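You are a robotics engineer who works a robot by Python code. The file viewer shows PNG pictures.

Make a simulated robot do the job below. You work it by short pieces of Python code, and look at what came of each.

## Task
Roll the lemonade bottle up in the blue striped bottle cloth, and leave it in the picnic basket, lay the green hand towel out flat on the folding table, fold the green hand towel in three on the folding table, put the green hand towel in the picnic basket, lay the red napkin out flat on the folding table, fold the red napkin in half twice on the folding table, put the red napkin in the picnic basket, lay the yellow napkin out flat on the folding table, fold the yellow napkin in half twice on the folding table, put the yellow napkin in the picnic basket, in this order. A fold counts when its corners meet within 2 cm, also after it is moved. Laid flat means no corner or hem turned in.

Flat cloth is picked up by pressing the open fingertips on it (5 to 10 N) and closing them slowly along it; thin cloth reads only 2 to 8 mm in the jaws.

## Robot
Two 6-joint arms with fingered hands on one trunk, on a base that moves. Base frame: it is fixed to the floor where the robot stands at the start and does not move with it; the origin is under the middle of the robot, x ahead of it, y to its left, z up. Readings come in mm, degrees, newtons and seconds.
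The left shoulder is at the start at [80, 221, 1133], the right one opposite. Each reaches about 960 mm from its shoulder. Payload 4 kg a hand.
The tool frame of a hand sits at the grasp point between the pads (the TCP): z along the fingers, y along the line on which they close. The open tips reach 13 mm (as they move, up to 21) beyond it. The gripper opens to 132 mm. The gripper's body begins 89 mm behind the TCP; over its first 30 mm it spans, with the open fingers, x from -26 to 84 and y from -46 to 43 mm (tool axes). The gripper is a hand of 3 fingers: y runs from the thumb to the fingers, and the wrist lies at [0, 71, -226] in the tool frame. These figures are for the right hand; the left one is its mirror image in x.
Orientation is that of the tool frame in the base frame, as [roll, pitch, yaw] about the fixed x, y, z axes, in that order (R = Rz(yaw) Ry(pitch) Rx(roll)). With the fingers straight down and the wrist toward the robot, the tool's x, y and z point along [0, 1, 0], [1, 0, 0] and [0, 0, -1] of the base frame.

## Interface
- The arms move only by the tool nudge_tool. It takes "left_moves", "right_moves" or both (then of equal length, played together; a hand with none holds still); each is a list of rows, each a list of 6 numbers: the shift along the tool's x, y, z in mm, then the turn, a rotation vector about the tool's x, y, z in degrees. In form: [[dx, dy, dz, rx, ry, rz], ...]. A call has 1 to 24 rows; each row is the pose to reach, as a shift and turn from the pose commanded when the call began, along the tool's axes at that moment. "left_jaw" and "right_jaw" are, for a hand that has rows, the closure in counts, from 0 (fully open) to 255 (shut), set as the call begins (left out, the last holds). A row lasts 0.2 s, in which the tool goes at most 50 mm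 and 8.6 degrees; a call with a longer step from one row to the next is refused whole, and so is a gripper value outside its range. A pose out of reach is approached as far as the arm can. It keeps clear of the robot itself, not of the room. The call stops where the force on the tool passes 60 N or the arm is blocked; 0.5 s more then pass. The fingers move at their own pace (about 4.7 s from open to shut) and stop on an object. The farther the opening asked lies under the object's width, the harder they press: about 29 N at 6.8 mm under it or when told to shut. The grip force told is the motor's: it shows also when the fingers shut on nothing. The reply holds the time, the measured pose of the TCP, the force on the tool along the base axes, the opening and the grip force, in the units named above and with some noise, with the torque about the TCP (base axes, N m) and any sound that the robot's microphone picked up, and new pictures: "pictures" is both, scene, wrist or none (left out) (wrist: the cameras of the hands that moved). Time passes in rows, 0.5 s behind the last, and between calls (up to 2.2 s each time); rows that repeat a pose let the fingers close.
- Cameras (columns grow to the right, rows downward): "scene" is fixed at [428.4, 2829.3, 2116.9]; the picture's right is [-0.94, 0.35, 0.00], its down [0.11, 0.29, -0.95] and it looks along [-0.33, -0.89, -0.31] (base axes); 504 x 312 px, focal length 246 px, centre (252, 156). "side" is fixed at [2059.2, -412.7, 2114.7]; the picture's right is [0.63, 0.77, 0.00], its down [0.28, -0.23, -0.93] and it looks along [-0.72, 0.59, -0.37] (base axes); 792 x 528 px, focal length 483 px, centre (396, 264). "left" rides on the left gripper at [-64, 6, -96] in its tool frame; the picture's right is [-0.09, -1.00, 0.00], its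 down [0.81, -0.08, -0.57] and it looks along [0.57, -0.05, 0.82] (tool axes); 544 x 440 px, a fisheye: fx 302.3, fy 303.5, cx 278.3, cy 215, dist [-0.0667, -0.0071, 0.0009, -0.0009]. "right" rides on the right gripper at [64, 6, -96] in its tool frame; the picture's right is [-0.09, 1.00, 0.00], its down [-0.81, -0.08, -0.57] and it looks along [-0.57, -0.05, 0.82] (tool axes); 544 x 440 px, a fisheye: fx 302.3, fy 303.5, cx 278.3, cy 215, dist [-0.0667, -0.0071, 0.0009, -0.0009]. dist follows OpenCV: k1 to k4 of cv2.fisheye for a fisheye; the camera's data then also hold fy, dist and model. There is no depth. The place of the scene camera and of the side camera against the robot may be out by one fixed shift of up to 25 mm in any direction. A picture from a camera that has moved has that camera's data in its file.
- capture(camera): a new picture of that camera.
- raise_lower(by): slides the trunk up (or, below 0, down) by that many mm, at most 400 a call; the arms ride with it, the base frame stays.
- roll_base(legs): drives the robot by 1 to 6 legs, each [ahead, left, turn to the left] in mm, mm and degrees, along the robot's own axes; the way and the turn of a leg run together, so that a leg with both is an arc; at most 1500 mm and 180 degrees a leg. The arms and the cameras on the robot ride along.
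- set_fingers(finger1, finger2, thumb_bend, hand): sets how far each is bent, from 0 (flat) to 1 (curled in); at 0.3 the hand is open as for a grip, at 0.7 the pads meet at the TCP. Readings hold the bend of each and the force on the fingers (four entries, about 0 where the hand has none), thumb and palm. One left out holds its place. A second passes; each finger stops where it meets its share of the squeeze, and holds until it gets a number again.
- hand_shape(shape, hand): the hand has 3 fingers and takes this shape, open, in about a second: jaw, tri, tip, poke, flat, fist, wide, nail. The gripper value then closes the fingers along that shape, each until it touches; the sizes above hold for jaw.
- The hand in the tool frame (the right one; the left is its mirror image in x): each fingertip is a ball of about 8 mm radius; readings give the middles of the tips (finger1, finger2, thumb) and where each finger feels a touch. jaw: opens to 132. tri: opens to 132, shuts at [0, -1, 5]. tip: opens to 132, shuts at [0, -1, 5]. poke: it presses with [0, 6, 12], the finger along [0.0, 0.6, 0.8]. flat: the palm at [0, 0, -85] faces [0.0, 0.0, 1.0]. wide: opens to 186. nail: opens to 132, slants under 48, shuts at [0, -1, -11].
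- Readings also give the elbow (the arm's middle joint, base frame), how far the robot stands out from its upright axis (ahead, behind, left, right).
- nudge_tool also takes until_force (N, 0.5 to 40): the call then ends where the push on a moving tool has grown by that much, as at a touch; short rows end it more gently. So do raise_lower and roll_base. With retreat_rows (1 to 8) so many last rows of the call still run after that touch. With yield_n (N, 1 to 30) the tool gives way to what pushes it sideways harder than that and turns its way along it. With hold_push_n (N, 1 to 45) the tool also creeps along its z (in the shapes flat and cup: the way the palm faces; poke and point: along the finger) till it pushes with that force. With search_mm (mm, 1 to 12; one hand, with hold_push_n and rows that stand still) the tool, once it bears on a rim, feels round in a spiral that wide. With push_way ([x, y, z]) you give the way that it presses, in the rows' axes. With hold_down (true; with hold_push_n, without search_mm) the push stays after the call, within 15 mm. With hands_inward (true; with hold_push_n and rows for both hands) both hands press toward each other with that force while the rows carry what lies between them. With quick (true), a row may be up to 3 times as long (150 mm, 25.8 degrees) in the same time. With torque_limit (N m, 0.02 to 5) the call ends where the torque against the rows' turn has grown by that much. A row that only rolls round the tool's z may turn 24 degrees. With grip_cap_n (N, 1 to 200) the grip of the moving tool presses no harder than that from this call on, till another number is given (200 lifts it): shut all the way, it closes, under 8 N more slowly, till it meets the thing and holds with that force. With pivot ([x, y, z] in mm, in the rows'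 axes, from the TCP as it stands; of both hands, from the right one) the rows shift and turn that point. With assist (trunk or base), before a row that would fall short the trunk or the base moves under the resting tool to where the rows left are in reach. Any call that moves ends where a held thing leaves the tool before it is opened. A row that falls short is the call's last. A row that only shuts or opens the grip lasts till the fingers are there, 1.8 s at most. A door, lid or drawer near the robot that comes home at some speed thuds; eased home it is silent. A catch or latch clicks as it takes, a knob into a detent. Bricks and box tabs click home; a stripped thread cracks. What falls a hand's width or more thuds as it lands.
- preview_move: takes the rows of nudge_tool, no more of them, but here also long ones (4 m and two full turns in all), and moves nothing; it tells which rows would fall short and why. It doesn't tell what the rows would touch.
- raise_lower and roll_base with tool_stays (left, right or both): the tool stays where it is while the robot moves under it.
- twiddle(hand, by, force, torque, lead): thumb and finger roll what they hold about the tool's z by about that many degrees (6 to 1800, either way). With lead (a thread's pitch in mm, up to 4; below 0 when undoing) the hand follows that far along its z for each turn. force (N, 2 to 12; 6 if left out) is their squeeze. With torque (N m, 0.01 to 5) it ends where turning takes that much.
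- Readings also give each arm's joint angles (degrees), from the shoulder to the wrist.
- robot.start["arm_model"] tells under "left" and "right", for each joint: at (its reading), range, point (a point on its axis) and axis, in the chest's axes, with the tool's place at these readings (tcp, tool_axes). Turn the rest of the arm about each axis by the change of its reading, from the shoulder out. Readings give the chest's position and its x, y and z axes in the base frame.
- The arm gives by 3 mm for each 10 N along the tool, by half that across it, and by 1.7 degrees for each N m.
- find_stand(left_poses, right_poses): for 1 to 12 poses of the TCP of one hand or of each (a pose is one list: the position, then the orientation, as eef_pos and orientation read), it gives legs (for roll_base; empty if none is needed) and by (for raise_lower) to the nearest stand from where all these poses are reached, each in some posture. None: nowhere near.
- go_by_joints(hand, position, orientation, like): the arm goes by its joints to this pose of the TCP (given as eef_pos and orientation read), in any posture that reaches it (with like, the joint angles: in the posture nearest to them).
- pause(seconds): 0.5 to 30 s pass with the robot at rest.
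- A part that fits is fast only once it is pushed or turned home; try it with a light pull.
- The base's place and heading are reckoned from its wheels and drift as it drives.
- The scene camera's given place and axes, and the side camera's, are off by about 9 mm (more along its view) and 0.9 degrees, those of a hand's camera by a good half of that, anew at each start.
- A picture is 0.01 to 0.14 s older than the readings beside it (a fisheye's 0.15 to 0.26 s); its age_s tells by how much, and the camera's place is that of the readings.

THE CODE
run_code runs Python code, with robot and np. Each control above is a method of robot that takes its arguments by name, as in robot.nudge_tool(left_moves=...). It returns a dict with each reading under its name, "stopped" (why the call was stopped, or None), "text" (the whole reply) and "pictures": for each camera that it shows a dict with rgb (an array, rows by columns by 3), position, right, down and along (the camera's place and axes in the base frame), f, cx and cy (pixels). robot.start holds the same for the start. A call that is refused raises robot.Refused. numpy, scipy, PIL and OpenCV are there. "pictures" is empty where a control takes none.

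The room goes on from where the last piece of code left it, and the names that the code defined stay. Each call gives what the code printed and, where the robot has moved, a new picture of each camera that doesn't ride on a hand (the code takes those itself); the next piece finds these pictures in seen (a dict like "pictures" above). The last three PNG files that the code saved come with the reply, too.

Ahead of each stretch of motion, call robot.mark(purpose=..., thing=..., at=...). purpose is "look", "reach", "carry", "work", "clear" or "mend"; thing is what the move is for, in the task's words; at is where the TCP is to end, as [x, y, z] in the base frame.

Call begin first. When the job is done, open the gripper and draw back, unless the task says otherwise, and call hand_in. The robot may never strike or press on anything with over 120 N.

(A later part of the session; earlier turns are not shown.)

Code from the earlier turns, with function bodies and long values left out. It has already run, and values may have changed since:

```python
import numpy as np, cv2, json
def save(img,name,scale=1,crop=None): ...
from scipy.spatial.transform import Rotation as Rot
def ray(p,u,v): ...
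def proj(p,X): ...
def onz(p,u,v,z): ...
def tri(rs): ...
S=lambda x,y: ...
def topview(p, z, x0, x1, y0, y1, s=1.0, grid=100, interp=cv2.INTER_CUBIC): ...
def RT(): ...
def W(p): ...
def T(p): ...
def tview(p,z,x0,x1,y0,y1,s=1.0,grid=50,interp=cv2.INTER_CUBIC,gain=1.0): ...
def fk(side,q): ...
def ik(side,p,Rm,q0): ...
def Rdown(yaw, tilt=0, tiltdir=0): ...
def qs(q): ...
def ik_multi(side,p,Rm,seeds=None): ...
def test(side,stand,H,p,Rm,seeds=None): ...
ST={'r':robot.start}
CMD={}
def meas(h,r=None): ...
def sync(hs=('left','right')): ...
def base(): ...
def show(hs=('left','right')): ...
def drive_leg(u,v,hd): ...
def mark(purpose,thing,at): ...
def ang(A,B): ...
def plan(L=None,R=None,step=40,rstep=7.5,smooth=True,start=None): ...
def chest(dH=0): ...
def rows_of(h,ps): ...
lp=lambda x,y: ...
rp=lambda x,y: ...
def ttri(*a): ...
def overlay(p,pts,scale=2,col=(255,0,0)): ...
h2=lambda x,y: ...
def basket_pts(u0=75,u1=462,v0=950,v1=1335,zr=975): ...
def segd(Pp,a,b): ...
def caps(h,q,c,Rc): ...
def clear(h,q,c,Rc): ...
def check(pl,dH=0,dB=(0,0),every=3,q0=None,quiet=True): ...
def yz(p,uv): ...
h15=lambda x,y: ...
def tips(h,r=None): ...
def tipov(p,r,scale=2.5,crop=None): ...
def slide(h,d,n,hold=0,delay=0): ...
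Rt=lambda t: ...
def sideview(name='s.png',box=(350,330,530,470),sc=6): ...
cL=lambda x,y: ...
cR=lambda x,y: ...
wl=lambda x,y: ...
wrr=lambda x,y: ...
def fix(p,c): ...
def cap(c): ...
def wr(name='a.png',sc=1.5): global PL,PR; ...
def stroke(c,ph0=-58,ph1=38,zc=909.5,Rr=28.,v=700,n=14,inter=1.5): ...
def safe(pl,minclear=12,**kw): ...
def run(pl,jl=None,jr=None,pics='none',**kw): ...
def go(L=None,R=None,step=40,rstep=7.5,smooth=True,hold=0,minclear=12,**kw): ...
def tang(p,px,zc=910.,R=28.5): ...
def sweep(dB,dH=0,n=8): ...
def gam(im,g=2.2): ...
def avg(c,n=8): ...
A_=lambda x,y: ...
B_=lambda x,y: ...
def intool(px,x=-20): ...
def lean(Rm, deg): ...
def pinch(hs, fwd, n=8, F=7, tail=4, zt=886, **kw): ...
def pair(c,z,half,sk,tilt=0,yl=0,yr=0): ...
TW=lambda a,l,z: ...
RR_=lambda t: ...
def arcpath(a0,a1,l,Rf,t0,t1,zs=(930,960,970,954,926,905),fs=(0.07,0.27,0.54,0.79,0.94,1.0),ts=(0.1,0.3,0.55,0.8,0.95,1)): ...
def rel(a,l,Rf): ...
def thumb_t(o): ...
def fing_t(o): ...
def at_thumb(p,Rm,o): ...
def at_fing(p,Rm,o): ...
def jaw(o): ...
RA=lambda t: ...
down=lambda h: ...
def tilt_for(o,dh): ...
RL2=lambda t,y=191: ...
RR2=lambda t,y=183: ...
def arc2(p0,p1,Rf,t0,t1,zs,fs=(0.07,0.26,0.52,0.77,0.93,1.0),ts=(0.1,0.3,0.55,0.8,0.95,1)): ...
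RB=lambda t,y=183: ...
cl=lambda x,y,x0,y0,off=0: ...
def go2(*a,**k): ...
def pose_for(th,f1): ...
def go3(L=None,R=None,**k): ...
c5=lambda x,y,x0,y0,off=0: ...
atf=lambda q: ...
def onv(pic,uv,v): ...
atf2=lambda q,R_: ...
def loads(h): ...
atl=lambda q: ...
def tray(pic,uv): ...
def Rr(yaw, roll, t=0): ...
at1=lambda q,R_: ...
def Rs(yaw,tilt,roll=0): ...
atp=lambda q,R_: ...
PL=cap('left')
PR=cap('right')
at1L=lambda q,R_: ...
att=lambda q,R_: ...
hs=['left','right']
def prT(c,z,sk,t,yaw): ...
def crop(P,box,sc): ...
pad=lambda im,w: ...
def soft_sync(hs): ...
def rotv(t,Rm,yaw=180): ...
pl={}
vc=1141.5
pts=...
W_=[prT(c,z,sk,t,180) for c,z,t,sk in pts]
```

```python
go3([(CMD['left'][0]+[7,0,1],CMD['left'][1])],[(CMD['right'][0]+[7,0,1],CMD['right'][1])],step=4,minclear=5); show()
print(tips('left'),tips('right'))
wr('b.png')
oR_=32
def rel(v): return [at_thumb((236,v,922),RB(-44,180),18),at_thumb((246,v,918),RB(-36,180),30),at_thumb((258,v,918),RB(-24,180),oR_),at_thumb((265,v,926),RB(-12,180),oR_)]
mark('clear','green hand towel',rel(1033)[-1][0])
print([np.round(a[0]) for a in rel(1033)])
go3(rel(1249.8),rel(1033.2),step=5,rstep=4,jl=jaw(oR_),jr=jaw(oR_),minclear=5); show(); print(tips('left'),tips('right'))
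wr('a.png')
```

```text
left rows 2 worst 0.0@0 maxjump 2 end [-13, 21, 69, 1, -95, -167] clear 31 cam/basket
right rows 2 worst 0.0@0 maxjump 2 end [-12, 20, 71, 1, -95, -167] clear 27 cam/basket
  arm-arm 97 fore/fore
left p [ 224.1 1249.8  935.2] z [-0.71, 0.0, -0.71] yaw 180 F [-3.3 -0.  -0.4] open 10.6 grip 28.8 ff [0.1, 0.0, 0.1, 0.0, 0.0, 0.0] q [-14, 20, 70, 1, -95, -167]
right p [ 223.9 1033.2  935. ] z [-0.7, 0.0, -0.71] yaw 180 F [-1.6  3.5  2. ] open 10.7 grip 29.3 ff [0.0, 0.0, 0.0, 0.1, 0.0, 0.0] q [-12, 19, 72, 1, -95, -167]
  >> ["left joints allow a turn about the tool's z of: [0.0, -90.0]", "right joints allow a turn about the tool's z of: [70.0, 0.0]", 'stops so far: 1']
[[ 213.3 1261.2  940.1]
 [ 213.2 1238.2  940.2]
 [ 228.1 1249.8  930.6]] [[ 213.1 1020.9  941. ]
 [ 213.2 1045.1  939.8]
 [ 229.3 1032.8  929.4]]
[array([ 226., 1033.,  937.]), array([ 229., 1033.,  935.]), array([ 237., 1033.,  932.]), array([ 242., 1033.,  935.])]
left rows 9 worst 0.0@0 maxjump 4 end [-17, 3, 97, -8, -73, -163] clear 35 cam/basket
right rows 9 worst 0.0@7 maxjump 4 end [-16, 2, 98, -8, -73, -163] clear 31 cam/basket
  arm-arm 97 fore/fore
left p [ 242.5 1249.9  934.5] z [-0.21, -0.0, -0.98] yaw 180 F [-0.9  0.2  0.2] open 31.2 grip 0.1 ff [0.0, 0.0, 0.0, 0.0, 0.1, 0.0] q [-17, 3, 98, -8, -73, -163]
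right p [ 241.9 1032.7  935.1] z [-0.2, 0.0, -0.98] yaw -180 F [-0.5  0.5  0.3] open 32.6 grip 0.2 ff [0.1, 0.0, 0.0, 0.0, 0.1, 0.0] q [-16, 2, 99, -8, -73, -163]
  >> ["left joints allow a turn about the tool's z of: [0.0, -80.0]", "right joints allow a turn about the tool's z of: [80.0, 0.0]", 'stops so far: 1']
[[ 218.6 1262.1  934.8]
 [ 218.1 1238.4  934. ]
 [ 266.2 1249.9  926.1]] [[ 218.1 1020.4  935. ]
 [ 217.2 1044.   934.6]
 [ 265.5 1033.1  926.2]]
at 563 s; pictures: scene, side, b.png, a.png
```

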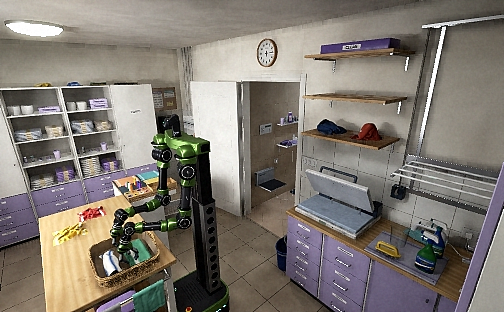

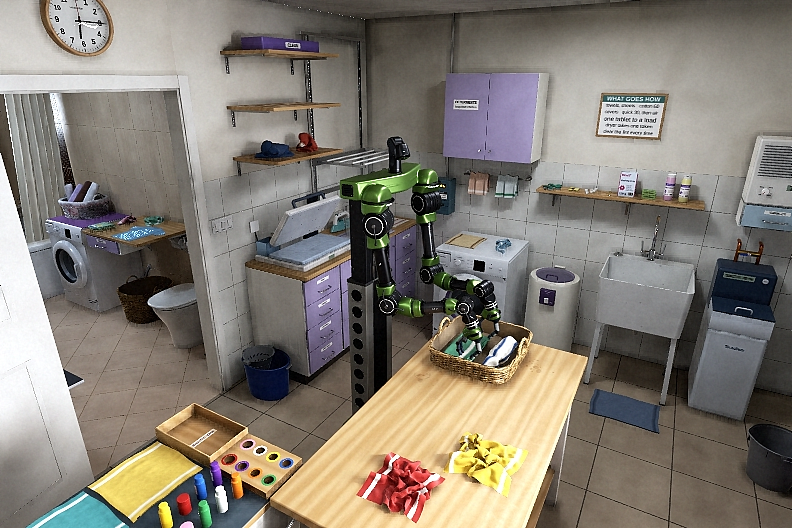

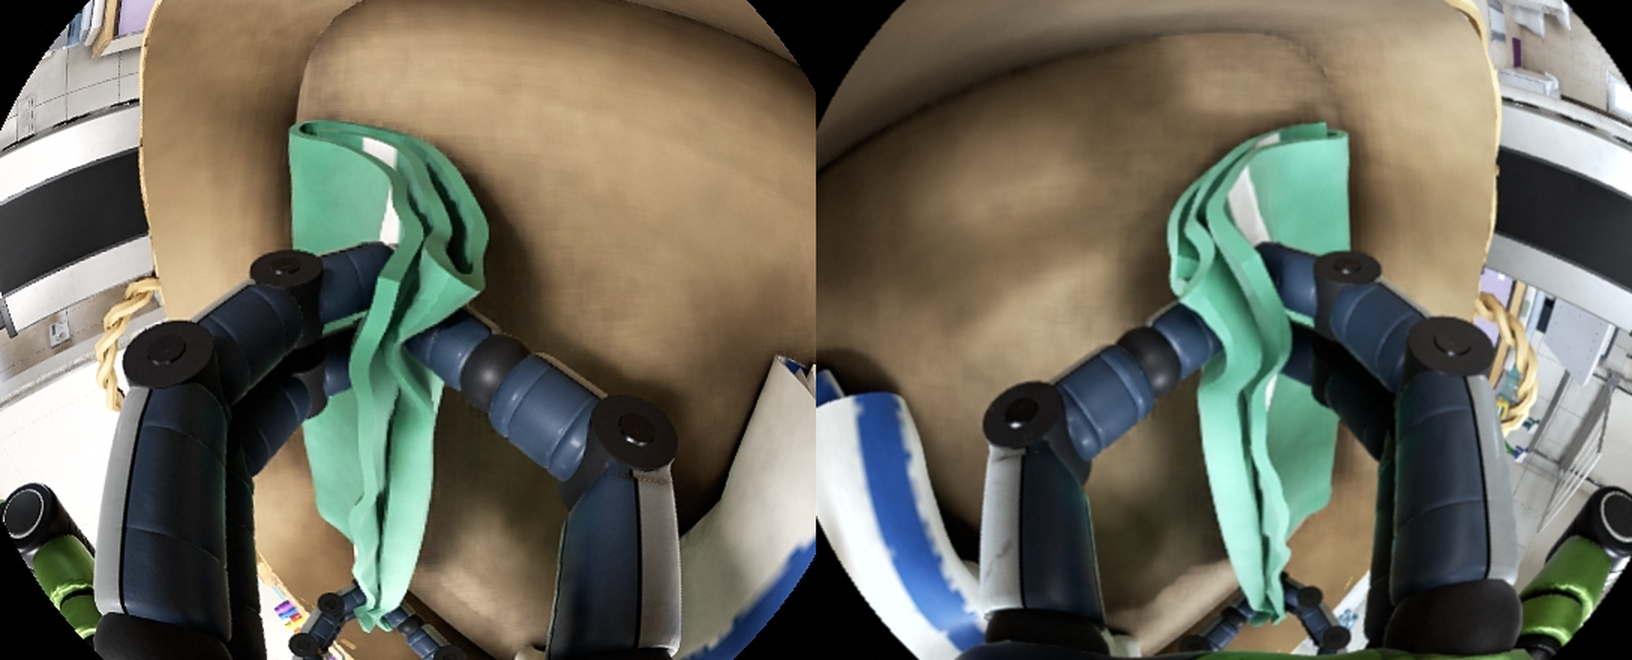

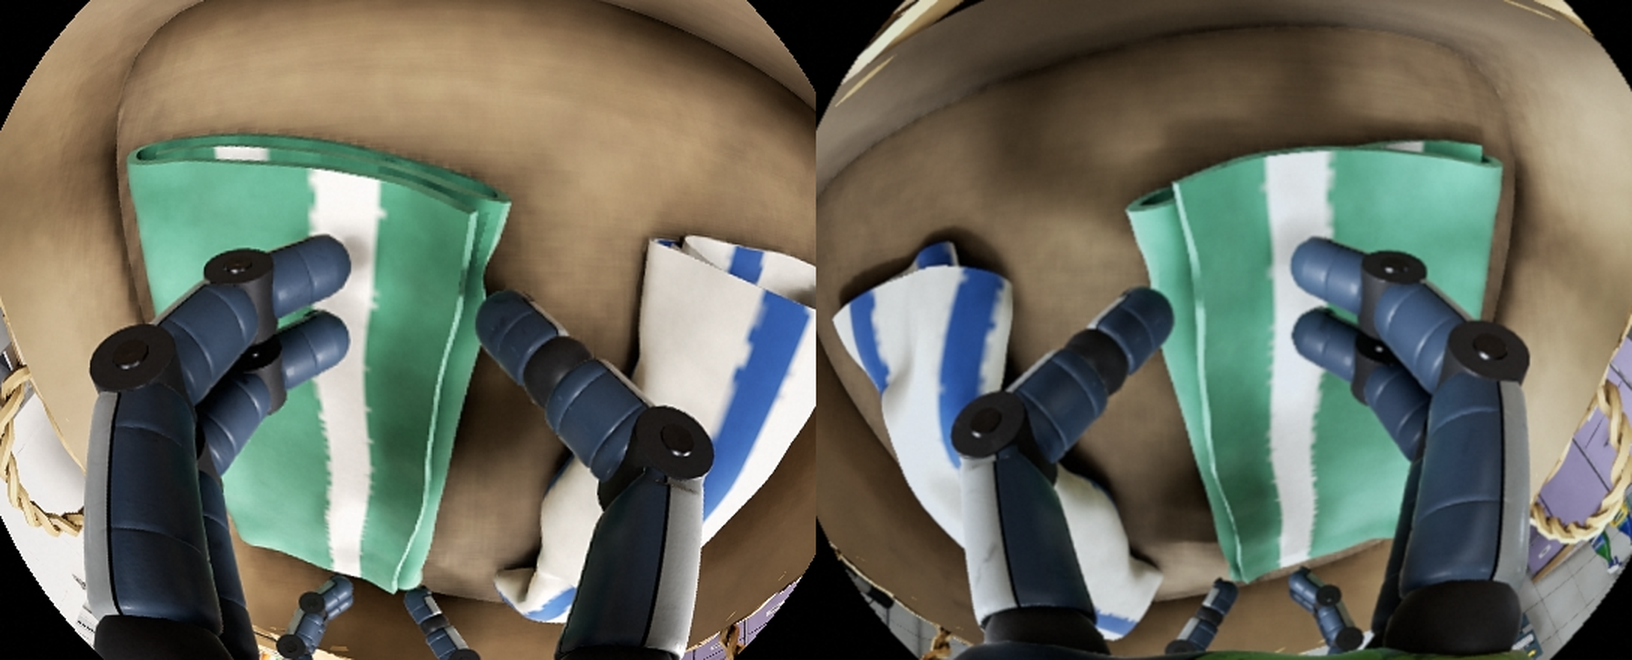

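```python
PL['rgb']=avg('left',10); PR['rgb']=avg('right',10)
A=crop(PL,(290,110,350,170),12); B=crop(PR,(255,340,315,400),12)
C=crop(PR,(198,105,258,165),12); D=crop(PL,(235,345,295,405),12)
save(np.vstack([np.hstack([A,B]),np.hstack([C,D])]),'a.png')
a=tview(PL,902,85,275,1235,1300,6,10); b=tview(PR,902,85,275,980,1045,6,10)
save(np.hstack([a,b]),'b.png')
```

```text
at 563 s; pictures: a.png, b.png
```

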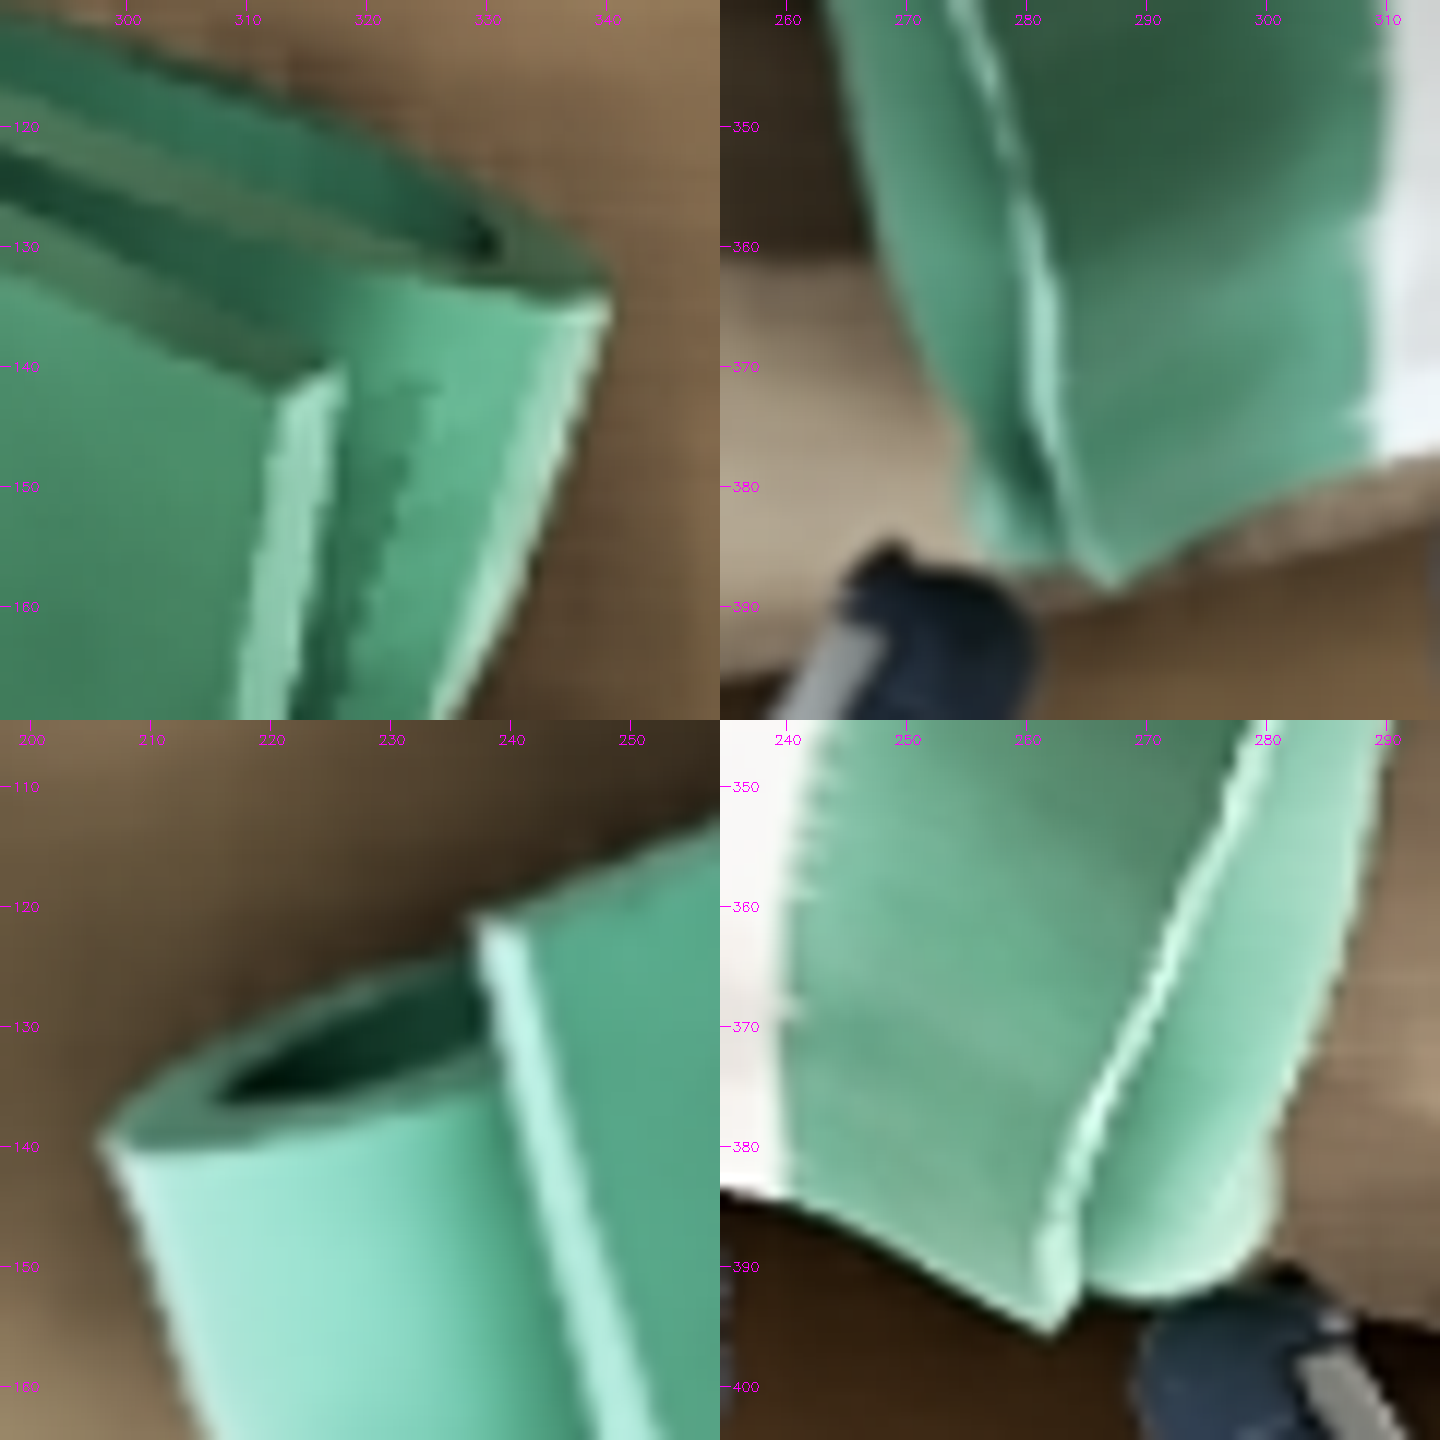

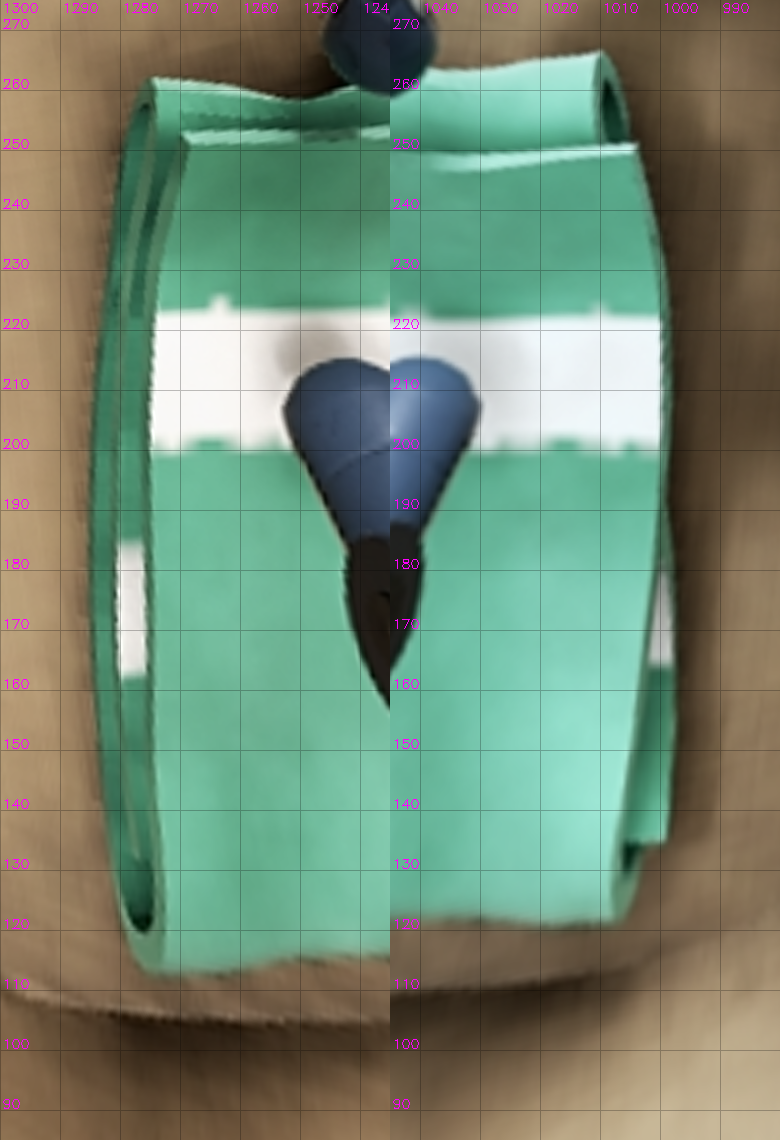

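```python
Lh=ttri((PL,(315.3,141.3)),(PR,(286.5,387.8)))[0]; La=ttri((PL,(336.5,132.5)),(PR,(276.3,383)))[0]
Rh=ttri((PR,(239,121.2)),(PL,(262.5,394.6)))[0]; Ra=ttri((PR,(209.8,138)),(PL,(279,386)))[0]
print(Lh,La,np.linalg.norm(Lh-La),np.linalg.norm((Lh-La)[:2]))
print(Rh,Ra,np.linalg.norm(Rh-Ra),np.linalg.norm((Rh-Ra)[:2]))
A=crop(PL,(75,80,165,130),12); B=crop(PR,(385,80,475,130),12)
save(np.vstack([A,B]),'a.png')
```

```text
[ 251.3 1273.7  914.4] [ 260.  1276.2  904.9] 13.108945572452283 9.0048305145584
[ 251.2 1000.6  913.2] [ 265.5 1009.7  901.4] 20.62861429249859 16.93512851020847
at 563 s; pictures: a.png
```

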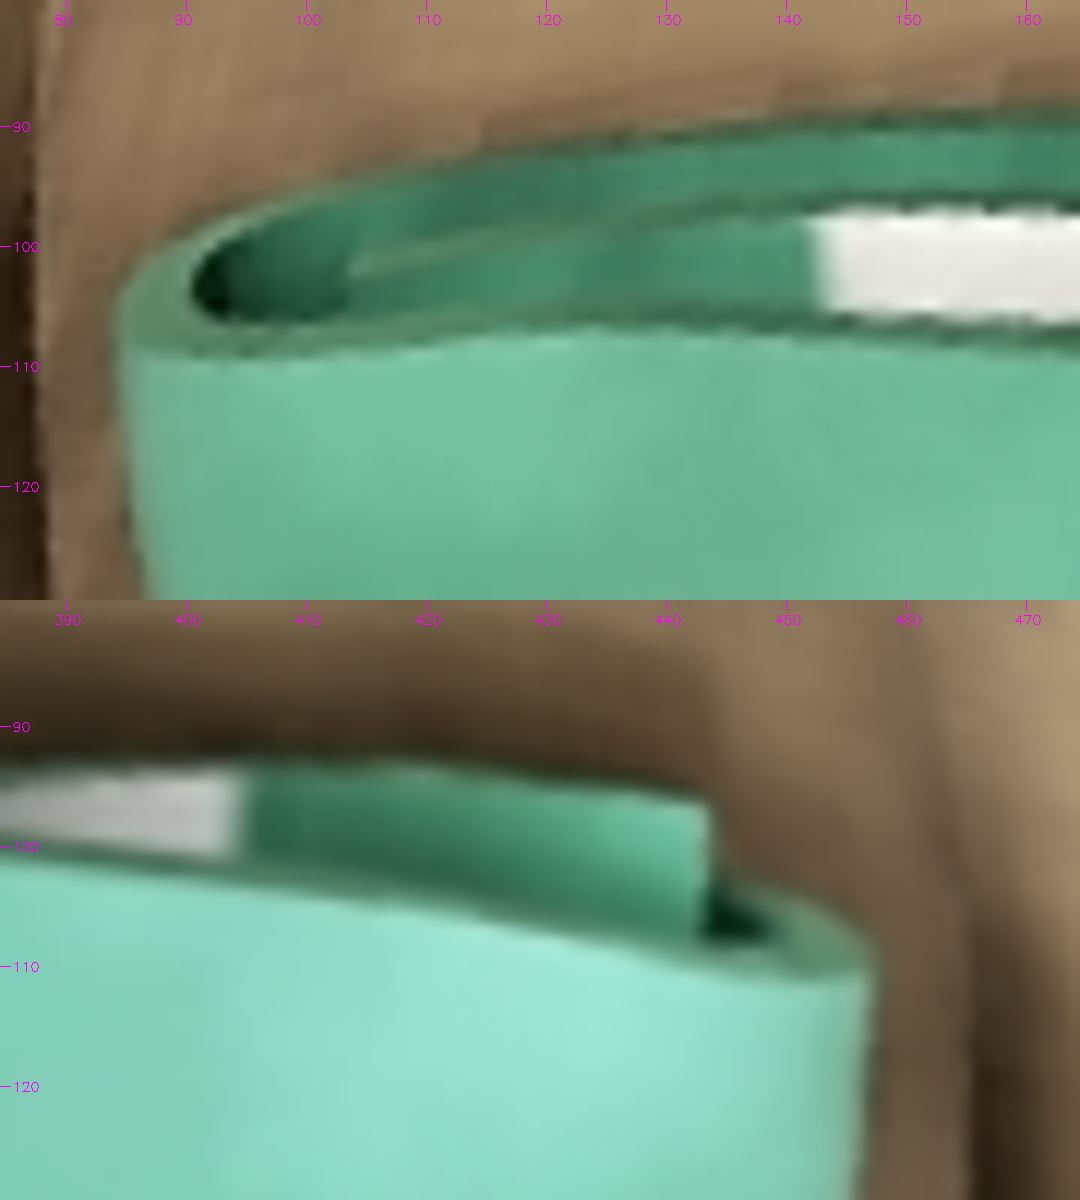

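```python
save(np.hstack([tview(PR,891,60,460,900,1080,2.5,20),tview(PR,975,60,460,900,1080,2.5,20),tview(PL,891,60,460,1220,1400,2.5,20)]),'a.png')
```

```text
at 563 s; pictures: a.png
```

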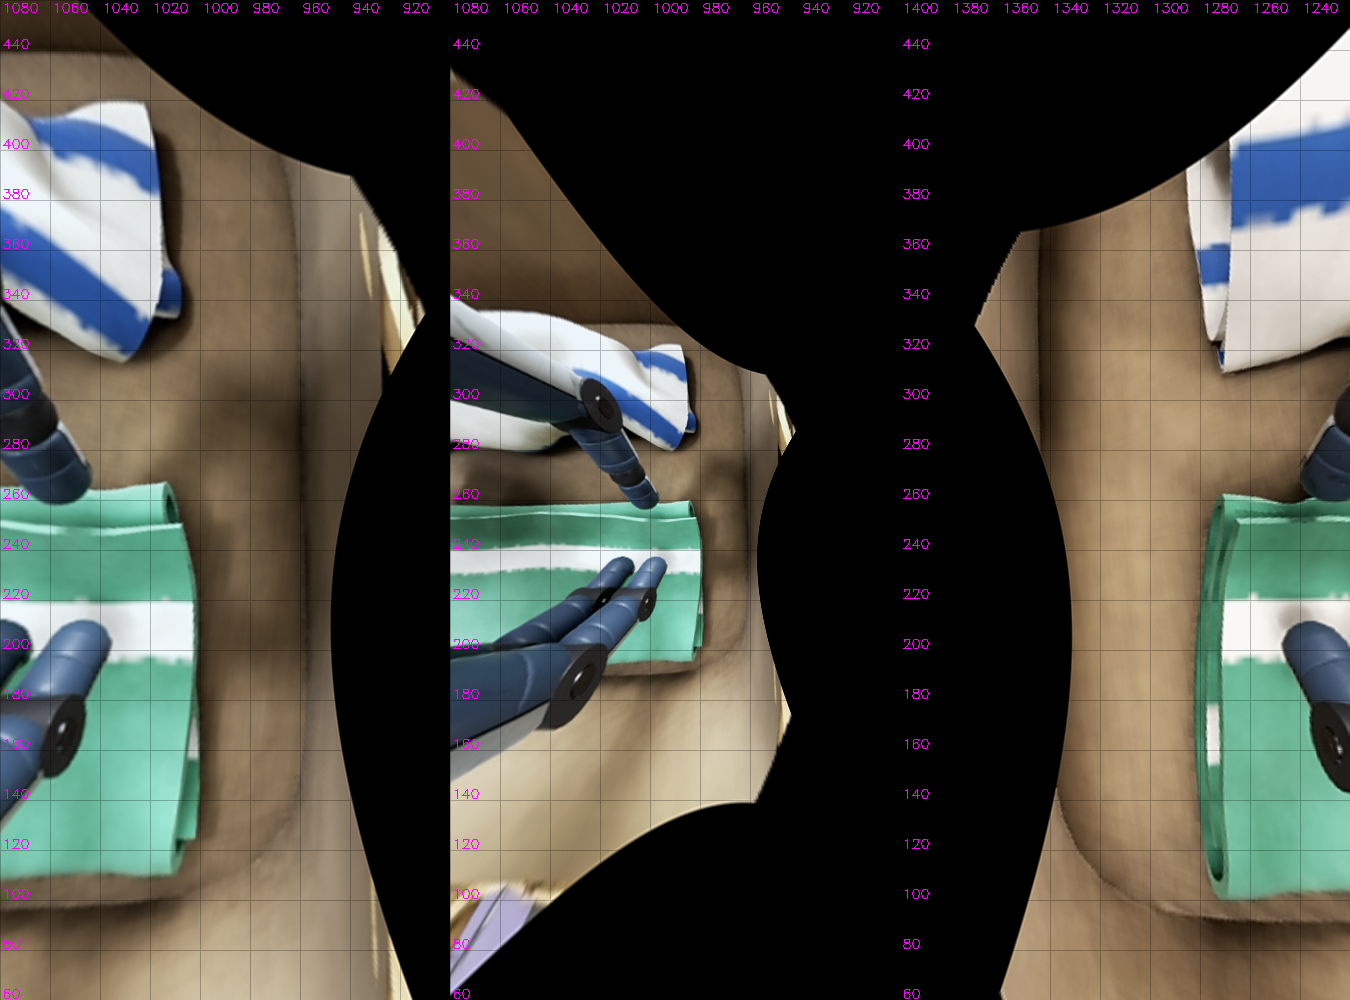

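```python
oZ=40; RZ=Rs(90,5)
hov=at_thumb((236,990,932),RZ,oZ); print(hov[0],hov[0]+RZ@fing_t(oZ))
mark('mend','green hand towel',at_thumb((236,989,905),RZ,oZ)[0])
go3(R=[((242,1032,958),RB(-8,175)),((239,1026,968),Rdown(135)),((237,1021,958),Rs(100,3)),hov],step=20,jr=jaw(oZ),minclear=8); show(['right']); print(tips('right'))
wr('a.png')
```

```text
[ 236.  1018.   938.5] [ 236.  1045.9  935.7]
right rows 13 worst 0.0@1 maxjump 8 end [-20, 6, 93, -35, -109, -78] clear 56 hand/basket
  arm-arm 51 fore/fore
right p [ 235.6 1017.5  938.1] z [0.01, 0.09, -1.0] yaw 90 F [ 0.1 -0.4  0. ] open 39.7 grip 0.2 ff [0.0, 0.0, 0.0, 0.0, 0.0, 0.1] q [-20, 6, 94, -35, -109, -78]
  >> ["right joints allow a turn about the tool's z of: [10.0, -90.0]", 'stops so far: 1']
[[ 224.1 1044.7  934.5]
 [ 247.5 1045.4  934.7]
 [ 235.2  989.7  931.6]]
at 566 s; pictures: scene, side, a.png
```

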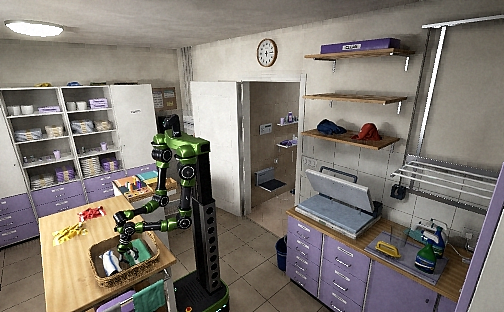

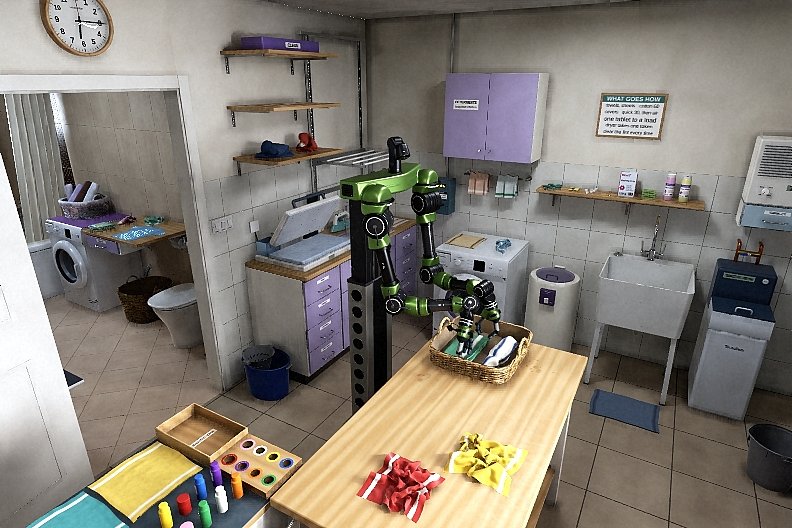

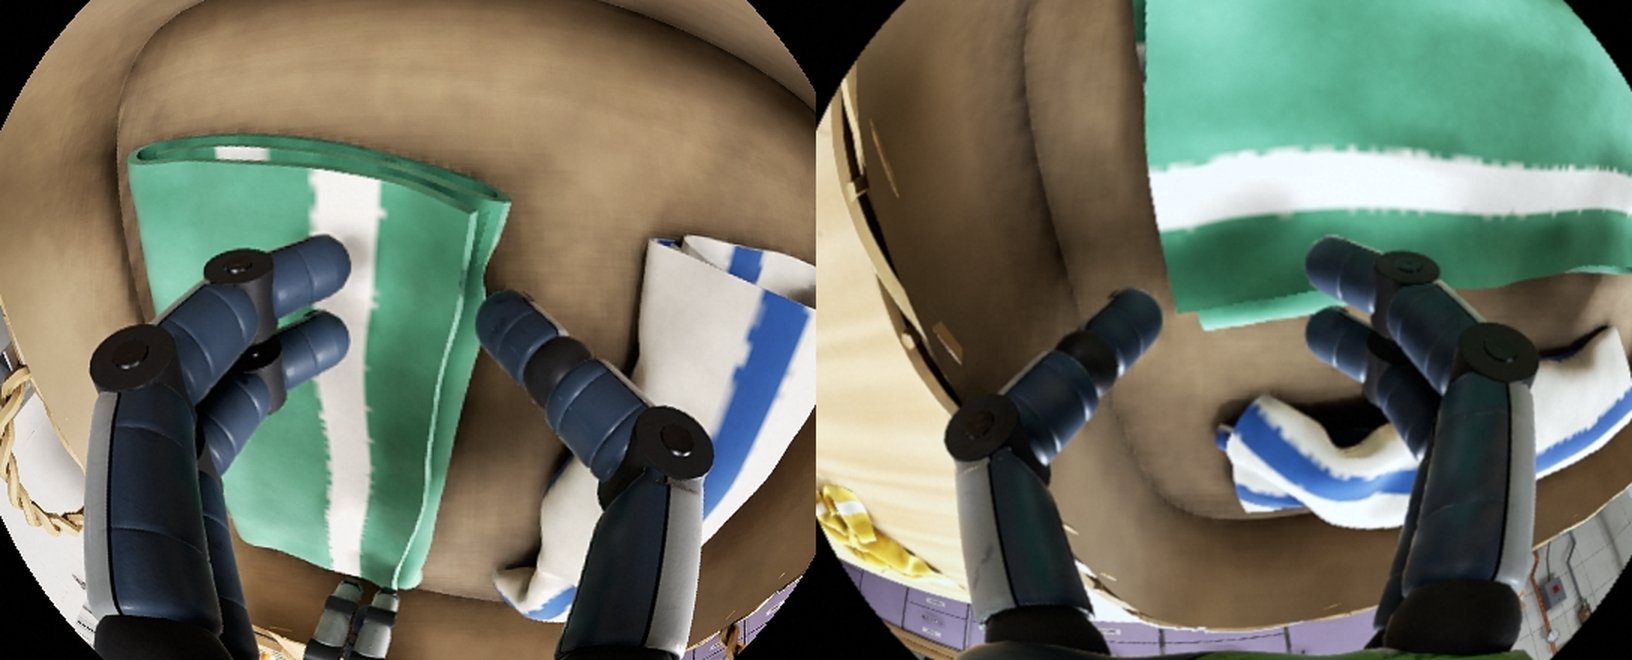

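```python
print('hem corner',T(onz(PR,*wrr(1177,313),914)),'edge',T(onz(PR,*wrr(1158,232),911)),'loop end',T(onz(PR,*wrr(1202,329),906)))
g=at_thumb((233,989.5,906),RZ,oZ)
go3(R=[(g[0]+[0,0,10],RZ),g],step=[8,4],minclear=0); show(['right']); print(tips('right'))
A=avg('right',4)
run({'right':slide('right',[0,4.2,0],2,1)},jr=jaw(32)); show(['right']); print(tips('right'))
B=avg('right',4)
save(np.hstack([A[60:320,100:420],B[60:320,100:420]]),'a.png',2.5)
```

```text
hem corner [248.  999.8 914. ] edge [219.9 998.3 911. ] loop end [ 261.4 1006.5  906. ]
right rows 5 worst 0.0@2 maxjump 2 end [-20, 6, 89, -34, -106, -76] clear 37 hand/basket
  arm-arm 63 fore/fore
right p [ 232.4 1017.5  912.4] z [0.01, 0.09, -1.0] yaw 90 F [-0.1 -1.   1. ] open 39.7 grip 0.0 ff [0.0, 0.0, 0.1, 0.0, 0.0, 0.1] q [-20, 5, 90, -34, -106, -75]
  >> ["right joints allow a turn about the tool's z of: [10.0, -90.0]", 'stops so far: 1']
[[ 220.9 1044.8  908.8]
 [ 244.  1045.5  910.2]
 [ 232.   989.8  905.9]]
right p [ 232.5 1021.2  912.5] z [0.01, 0.09, -1.0] yaw 90 F [ 0.2 -1.1  0.2] open 16.6 grip 2.4 ff [0.0, 0.0, 0.1, 0.1, 0.0, 0.0] q [-21, 6, 90, -34, -106, -75]
  >> ["right joints allow a turn about the tool's z of: [10.0, -90.0]", 'stops so far: 1']
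[[ 220.9 1033.   909.7]
 [ 244.6 1033.7  910.6]
 [ 232.5 1008.   909.1]]
at 569 s; pictures: scene, side, a.png
```

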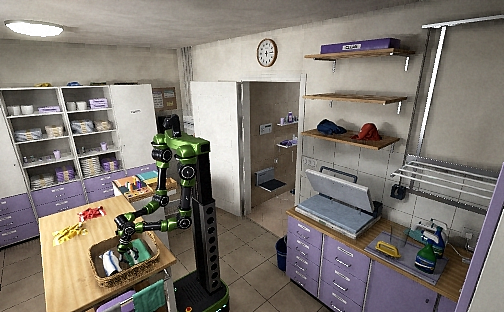

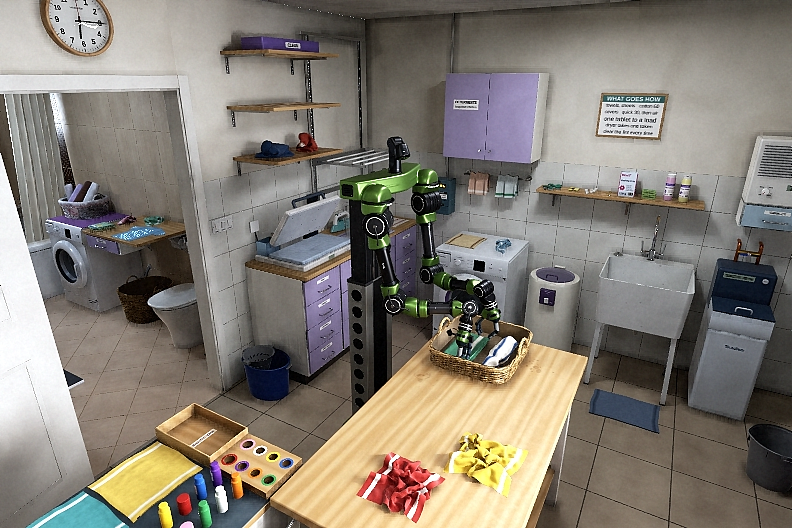

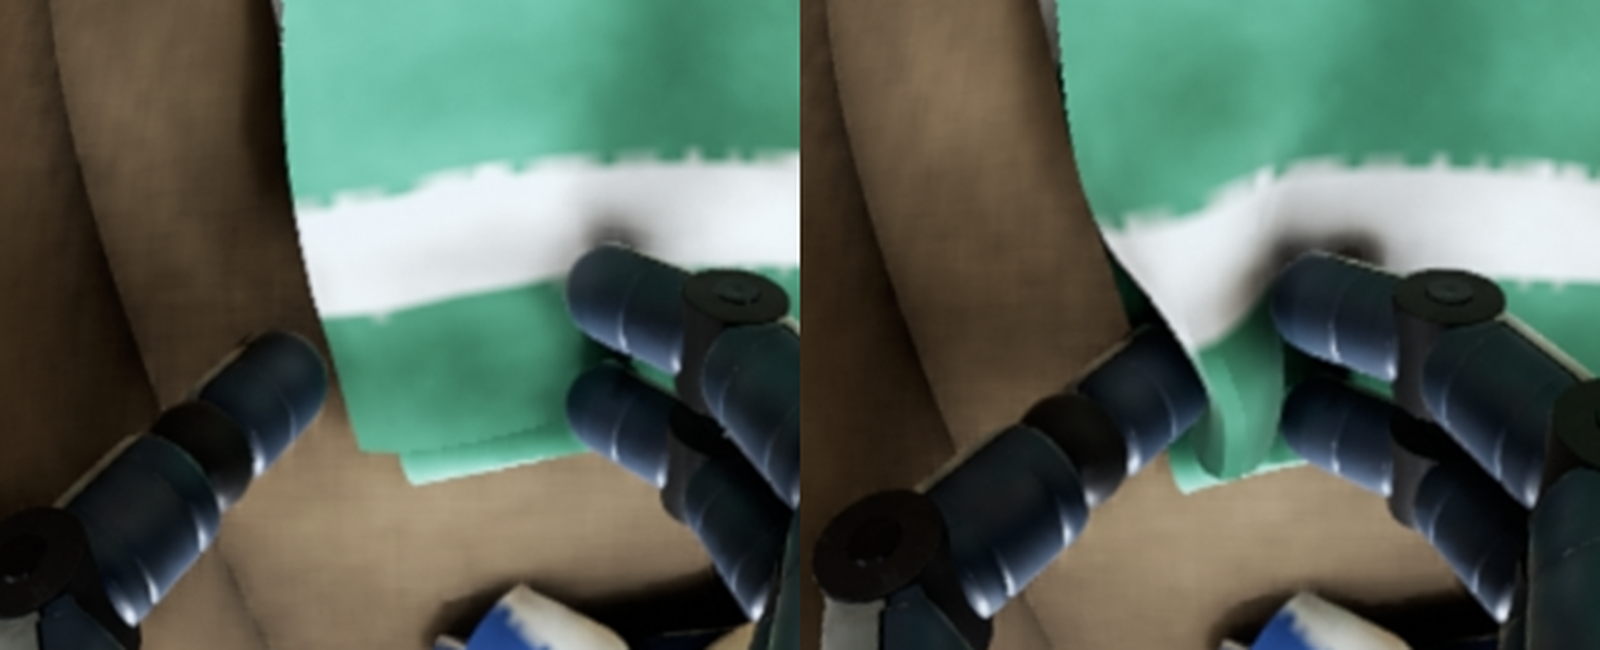

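```python
PR=cap('right'); PR['rgb']=avg('right',10); PL=cap('left'); PL['rgb']=avg('left',10)
g_=lambda im:(255*(im/255.)**0.65).astype(np.uint8)
save(g_(crop(PR,(190,110,350,290),7)),'a.png')
save(g_(crop(PL,(200,330,320,420),10)),'b.png')
save(tview(PR,905,100,300,960,1140,4,20),'c.png')
```

```text
at 569 s; pictures: a.png, b.png, c.png
```

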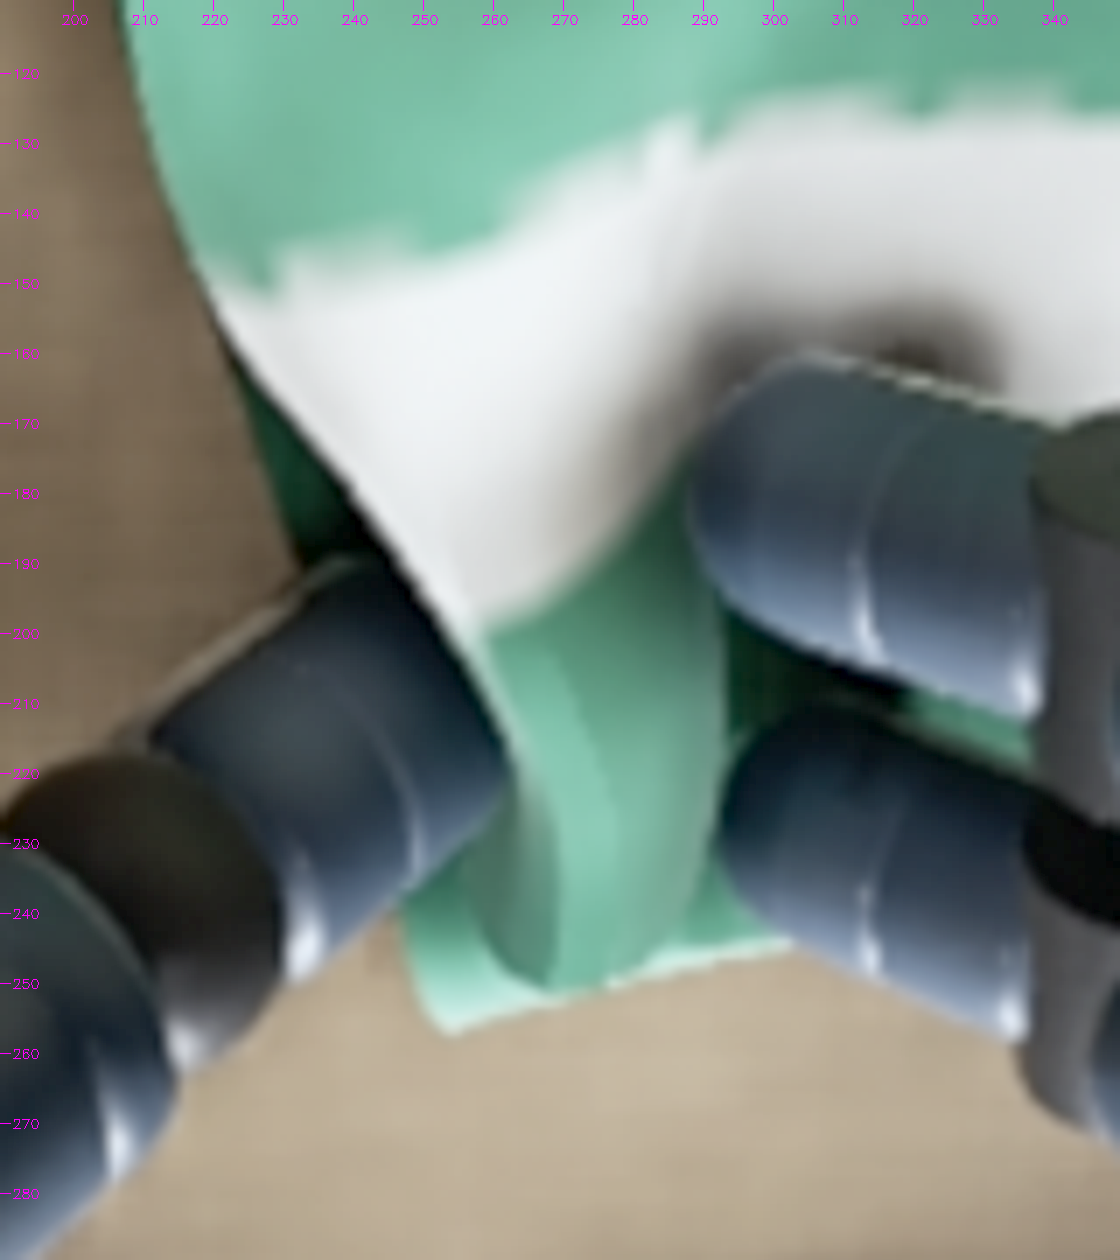

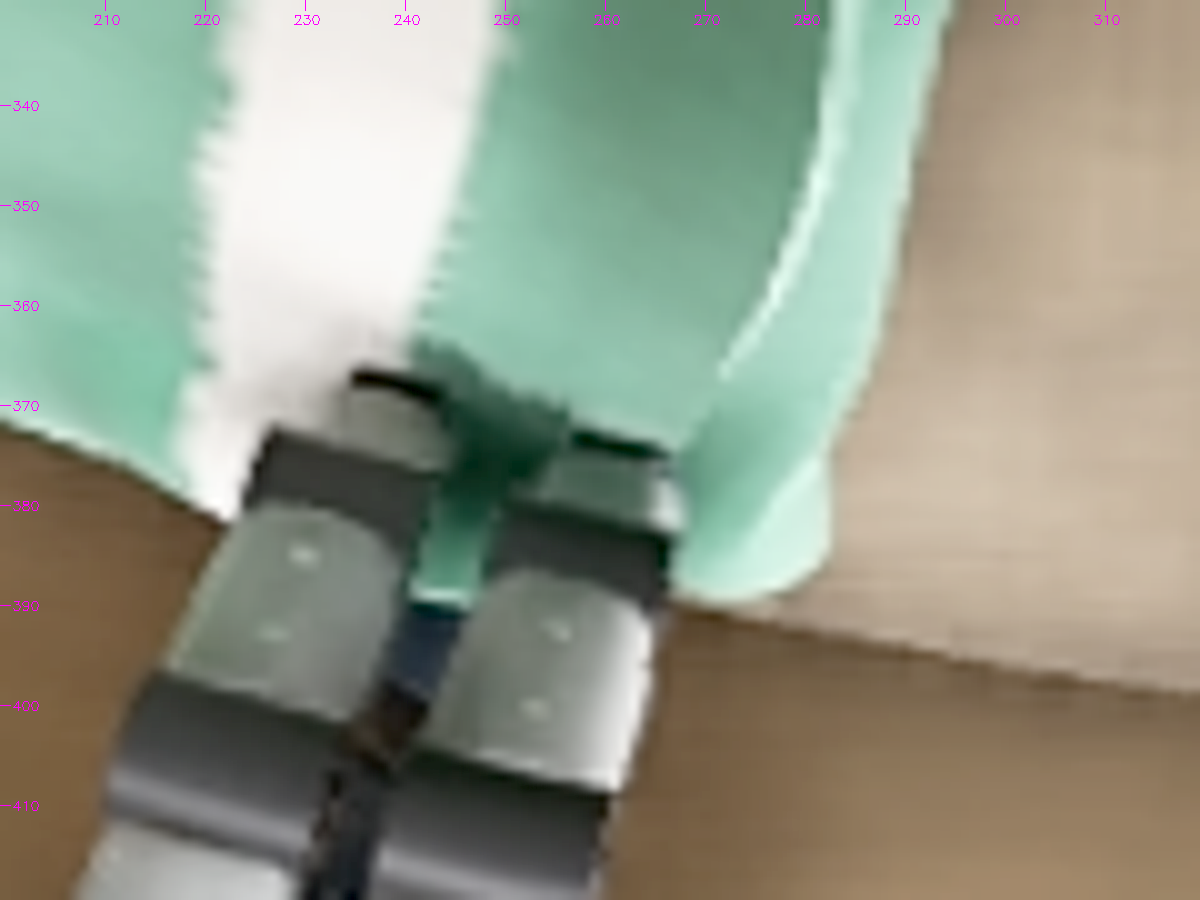

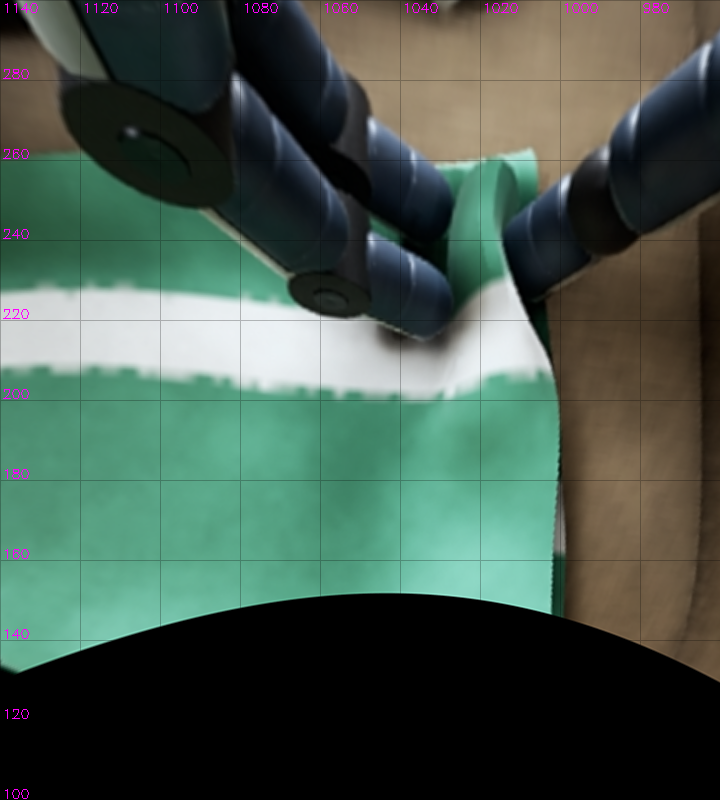

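```python
p,Rm=CMD['right']
mark('mend','green hand towel',p+[13,7,10])
run({'right':[(p+[0,1.5,0],Rm),(p+[0,3,1],Rm),(p+[0,4,3],Rm),(p+[0,4,5],Rm)]},jr=255); show(['right'])
go3(R=[(p+[1,4,12],Rm),(p+[13,7,13],Rm)],step=4,minclear=0); show(['right']); print(tips('right'))
PR=cap('right'); PR['rgb']=avg('right',6); PL=cap('left'); PL['rgb']=avg('left',6)
save(g_(crop(PR,(150,60,390,300),4)),'a.png')
save(np.hstack([tview(PR,905,100,300,960,1140,4,20),tview(PL,905,100,300,1120,1300,4,20)]),'c.png')
```

```text
right p [ 232.5 1025.3  917. ] z [0.01, 0.09, -1.0] yaw 90 F [ 0.1 -0.3 -0.8] open 12.2 grip 29.2 ff [0.1, 0.0, 0.0, 0.1, 0.1, 0.0] q [-21, 6, 90, -34, -107, -75]
  >> ["right joints allow a turn about the tool's z of: [10.0, -90.0]", 'stops so far: 1']
right rows 5 worst 0.0@2 maxjump 1 end [-21, 8, 88, -34, -107, -76] clear 50 hand/basket
  arm-arm 54 fore/fore
right p [ 245.8 1028.3  925.1] z [0.01, 0.09, -1.0] yaw 90 F [-0.1 -0.4 -0.6] open 12.1 grip 28.8 ff [0.0, 0.0, 0.1, 0.0, 0.0, 0.0] q [-21, 8, 89, -34, -108, -76]
  >> ["right joints allow a turn about the tool's z of: [10.0, -90.0]", 'stops so far: 1']
[[ 234.  1036.5  923.2]
 [ 257.6 1036.5  923.1]
 [ 245.7 1020.7  924.8]]
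at 572 s; pictures: scene, side, a.png, c.png
```

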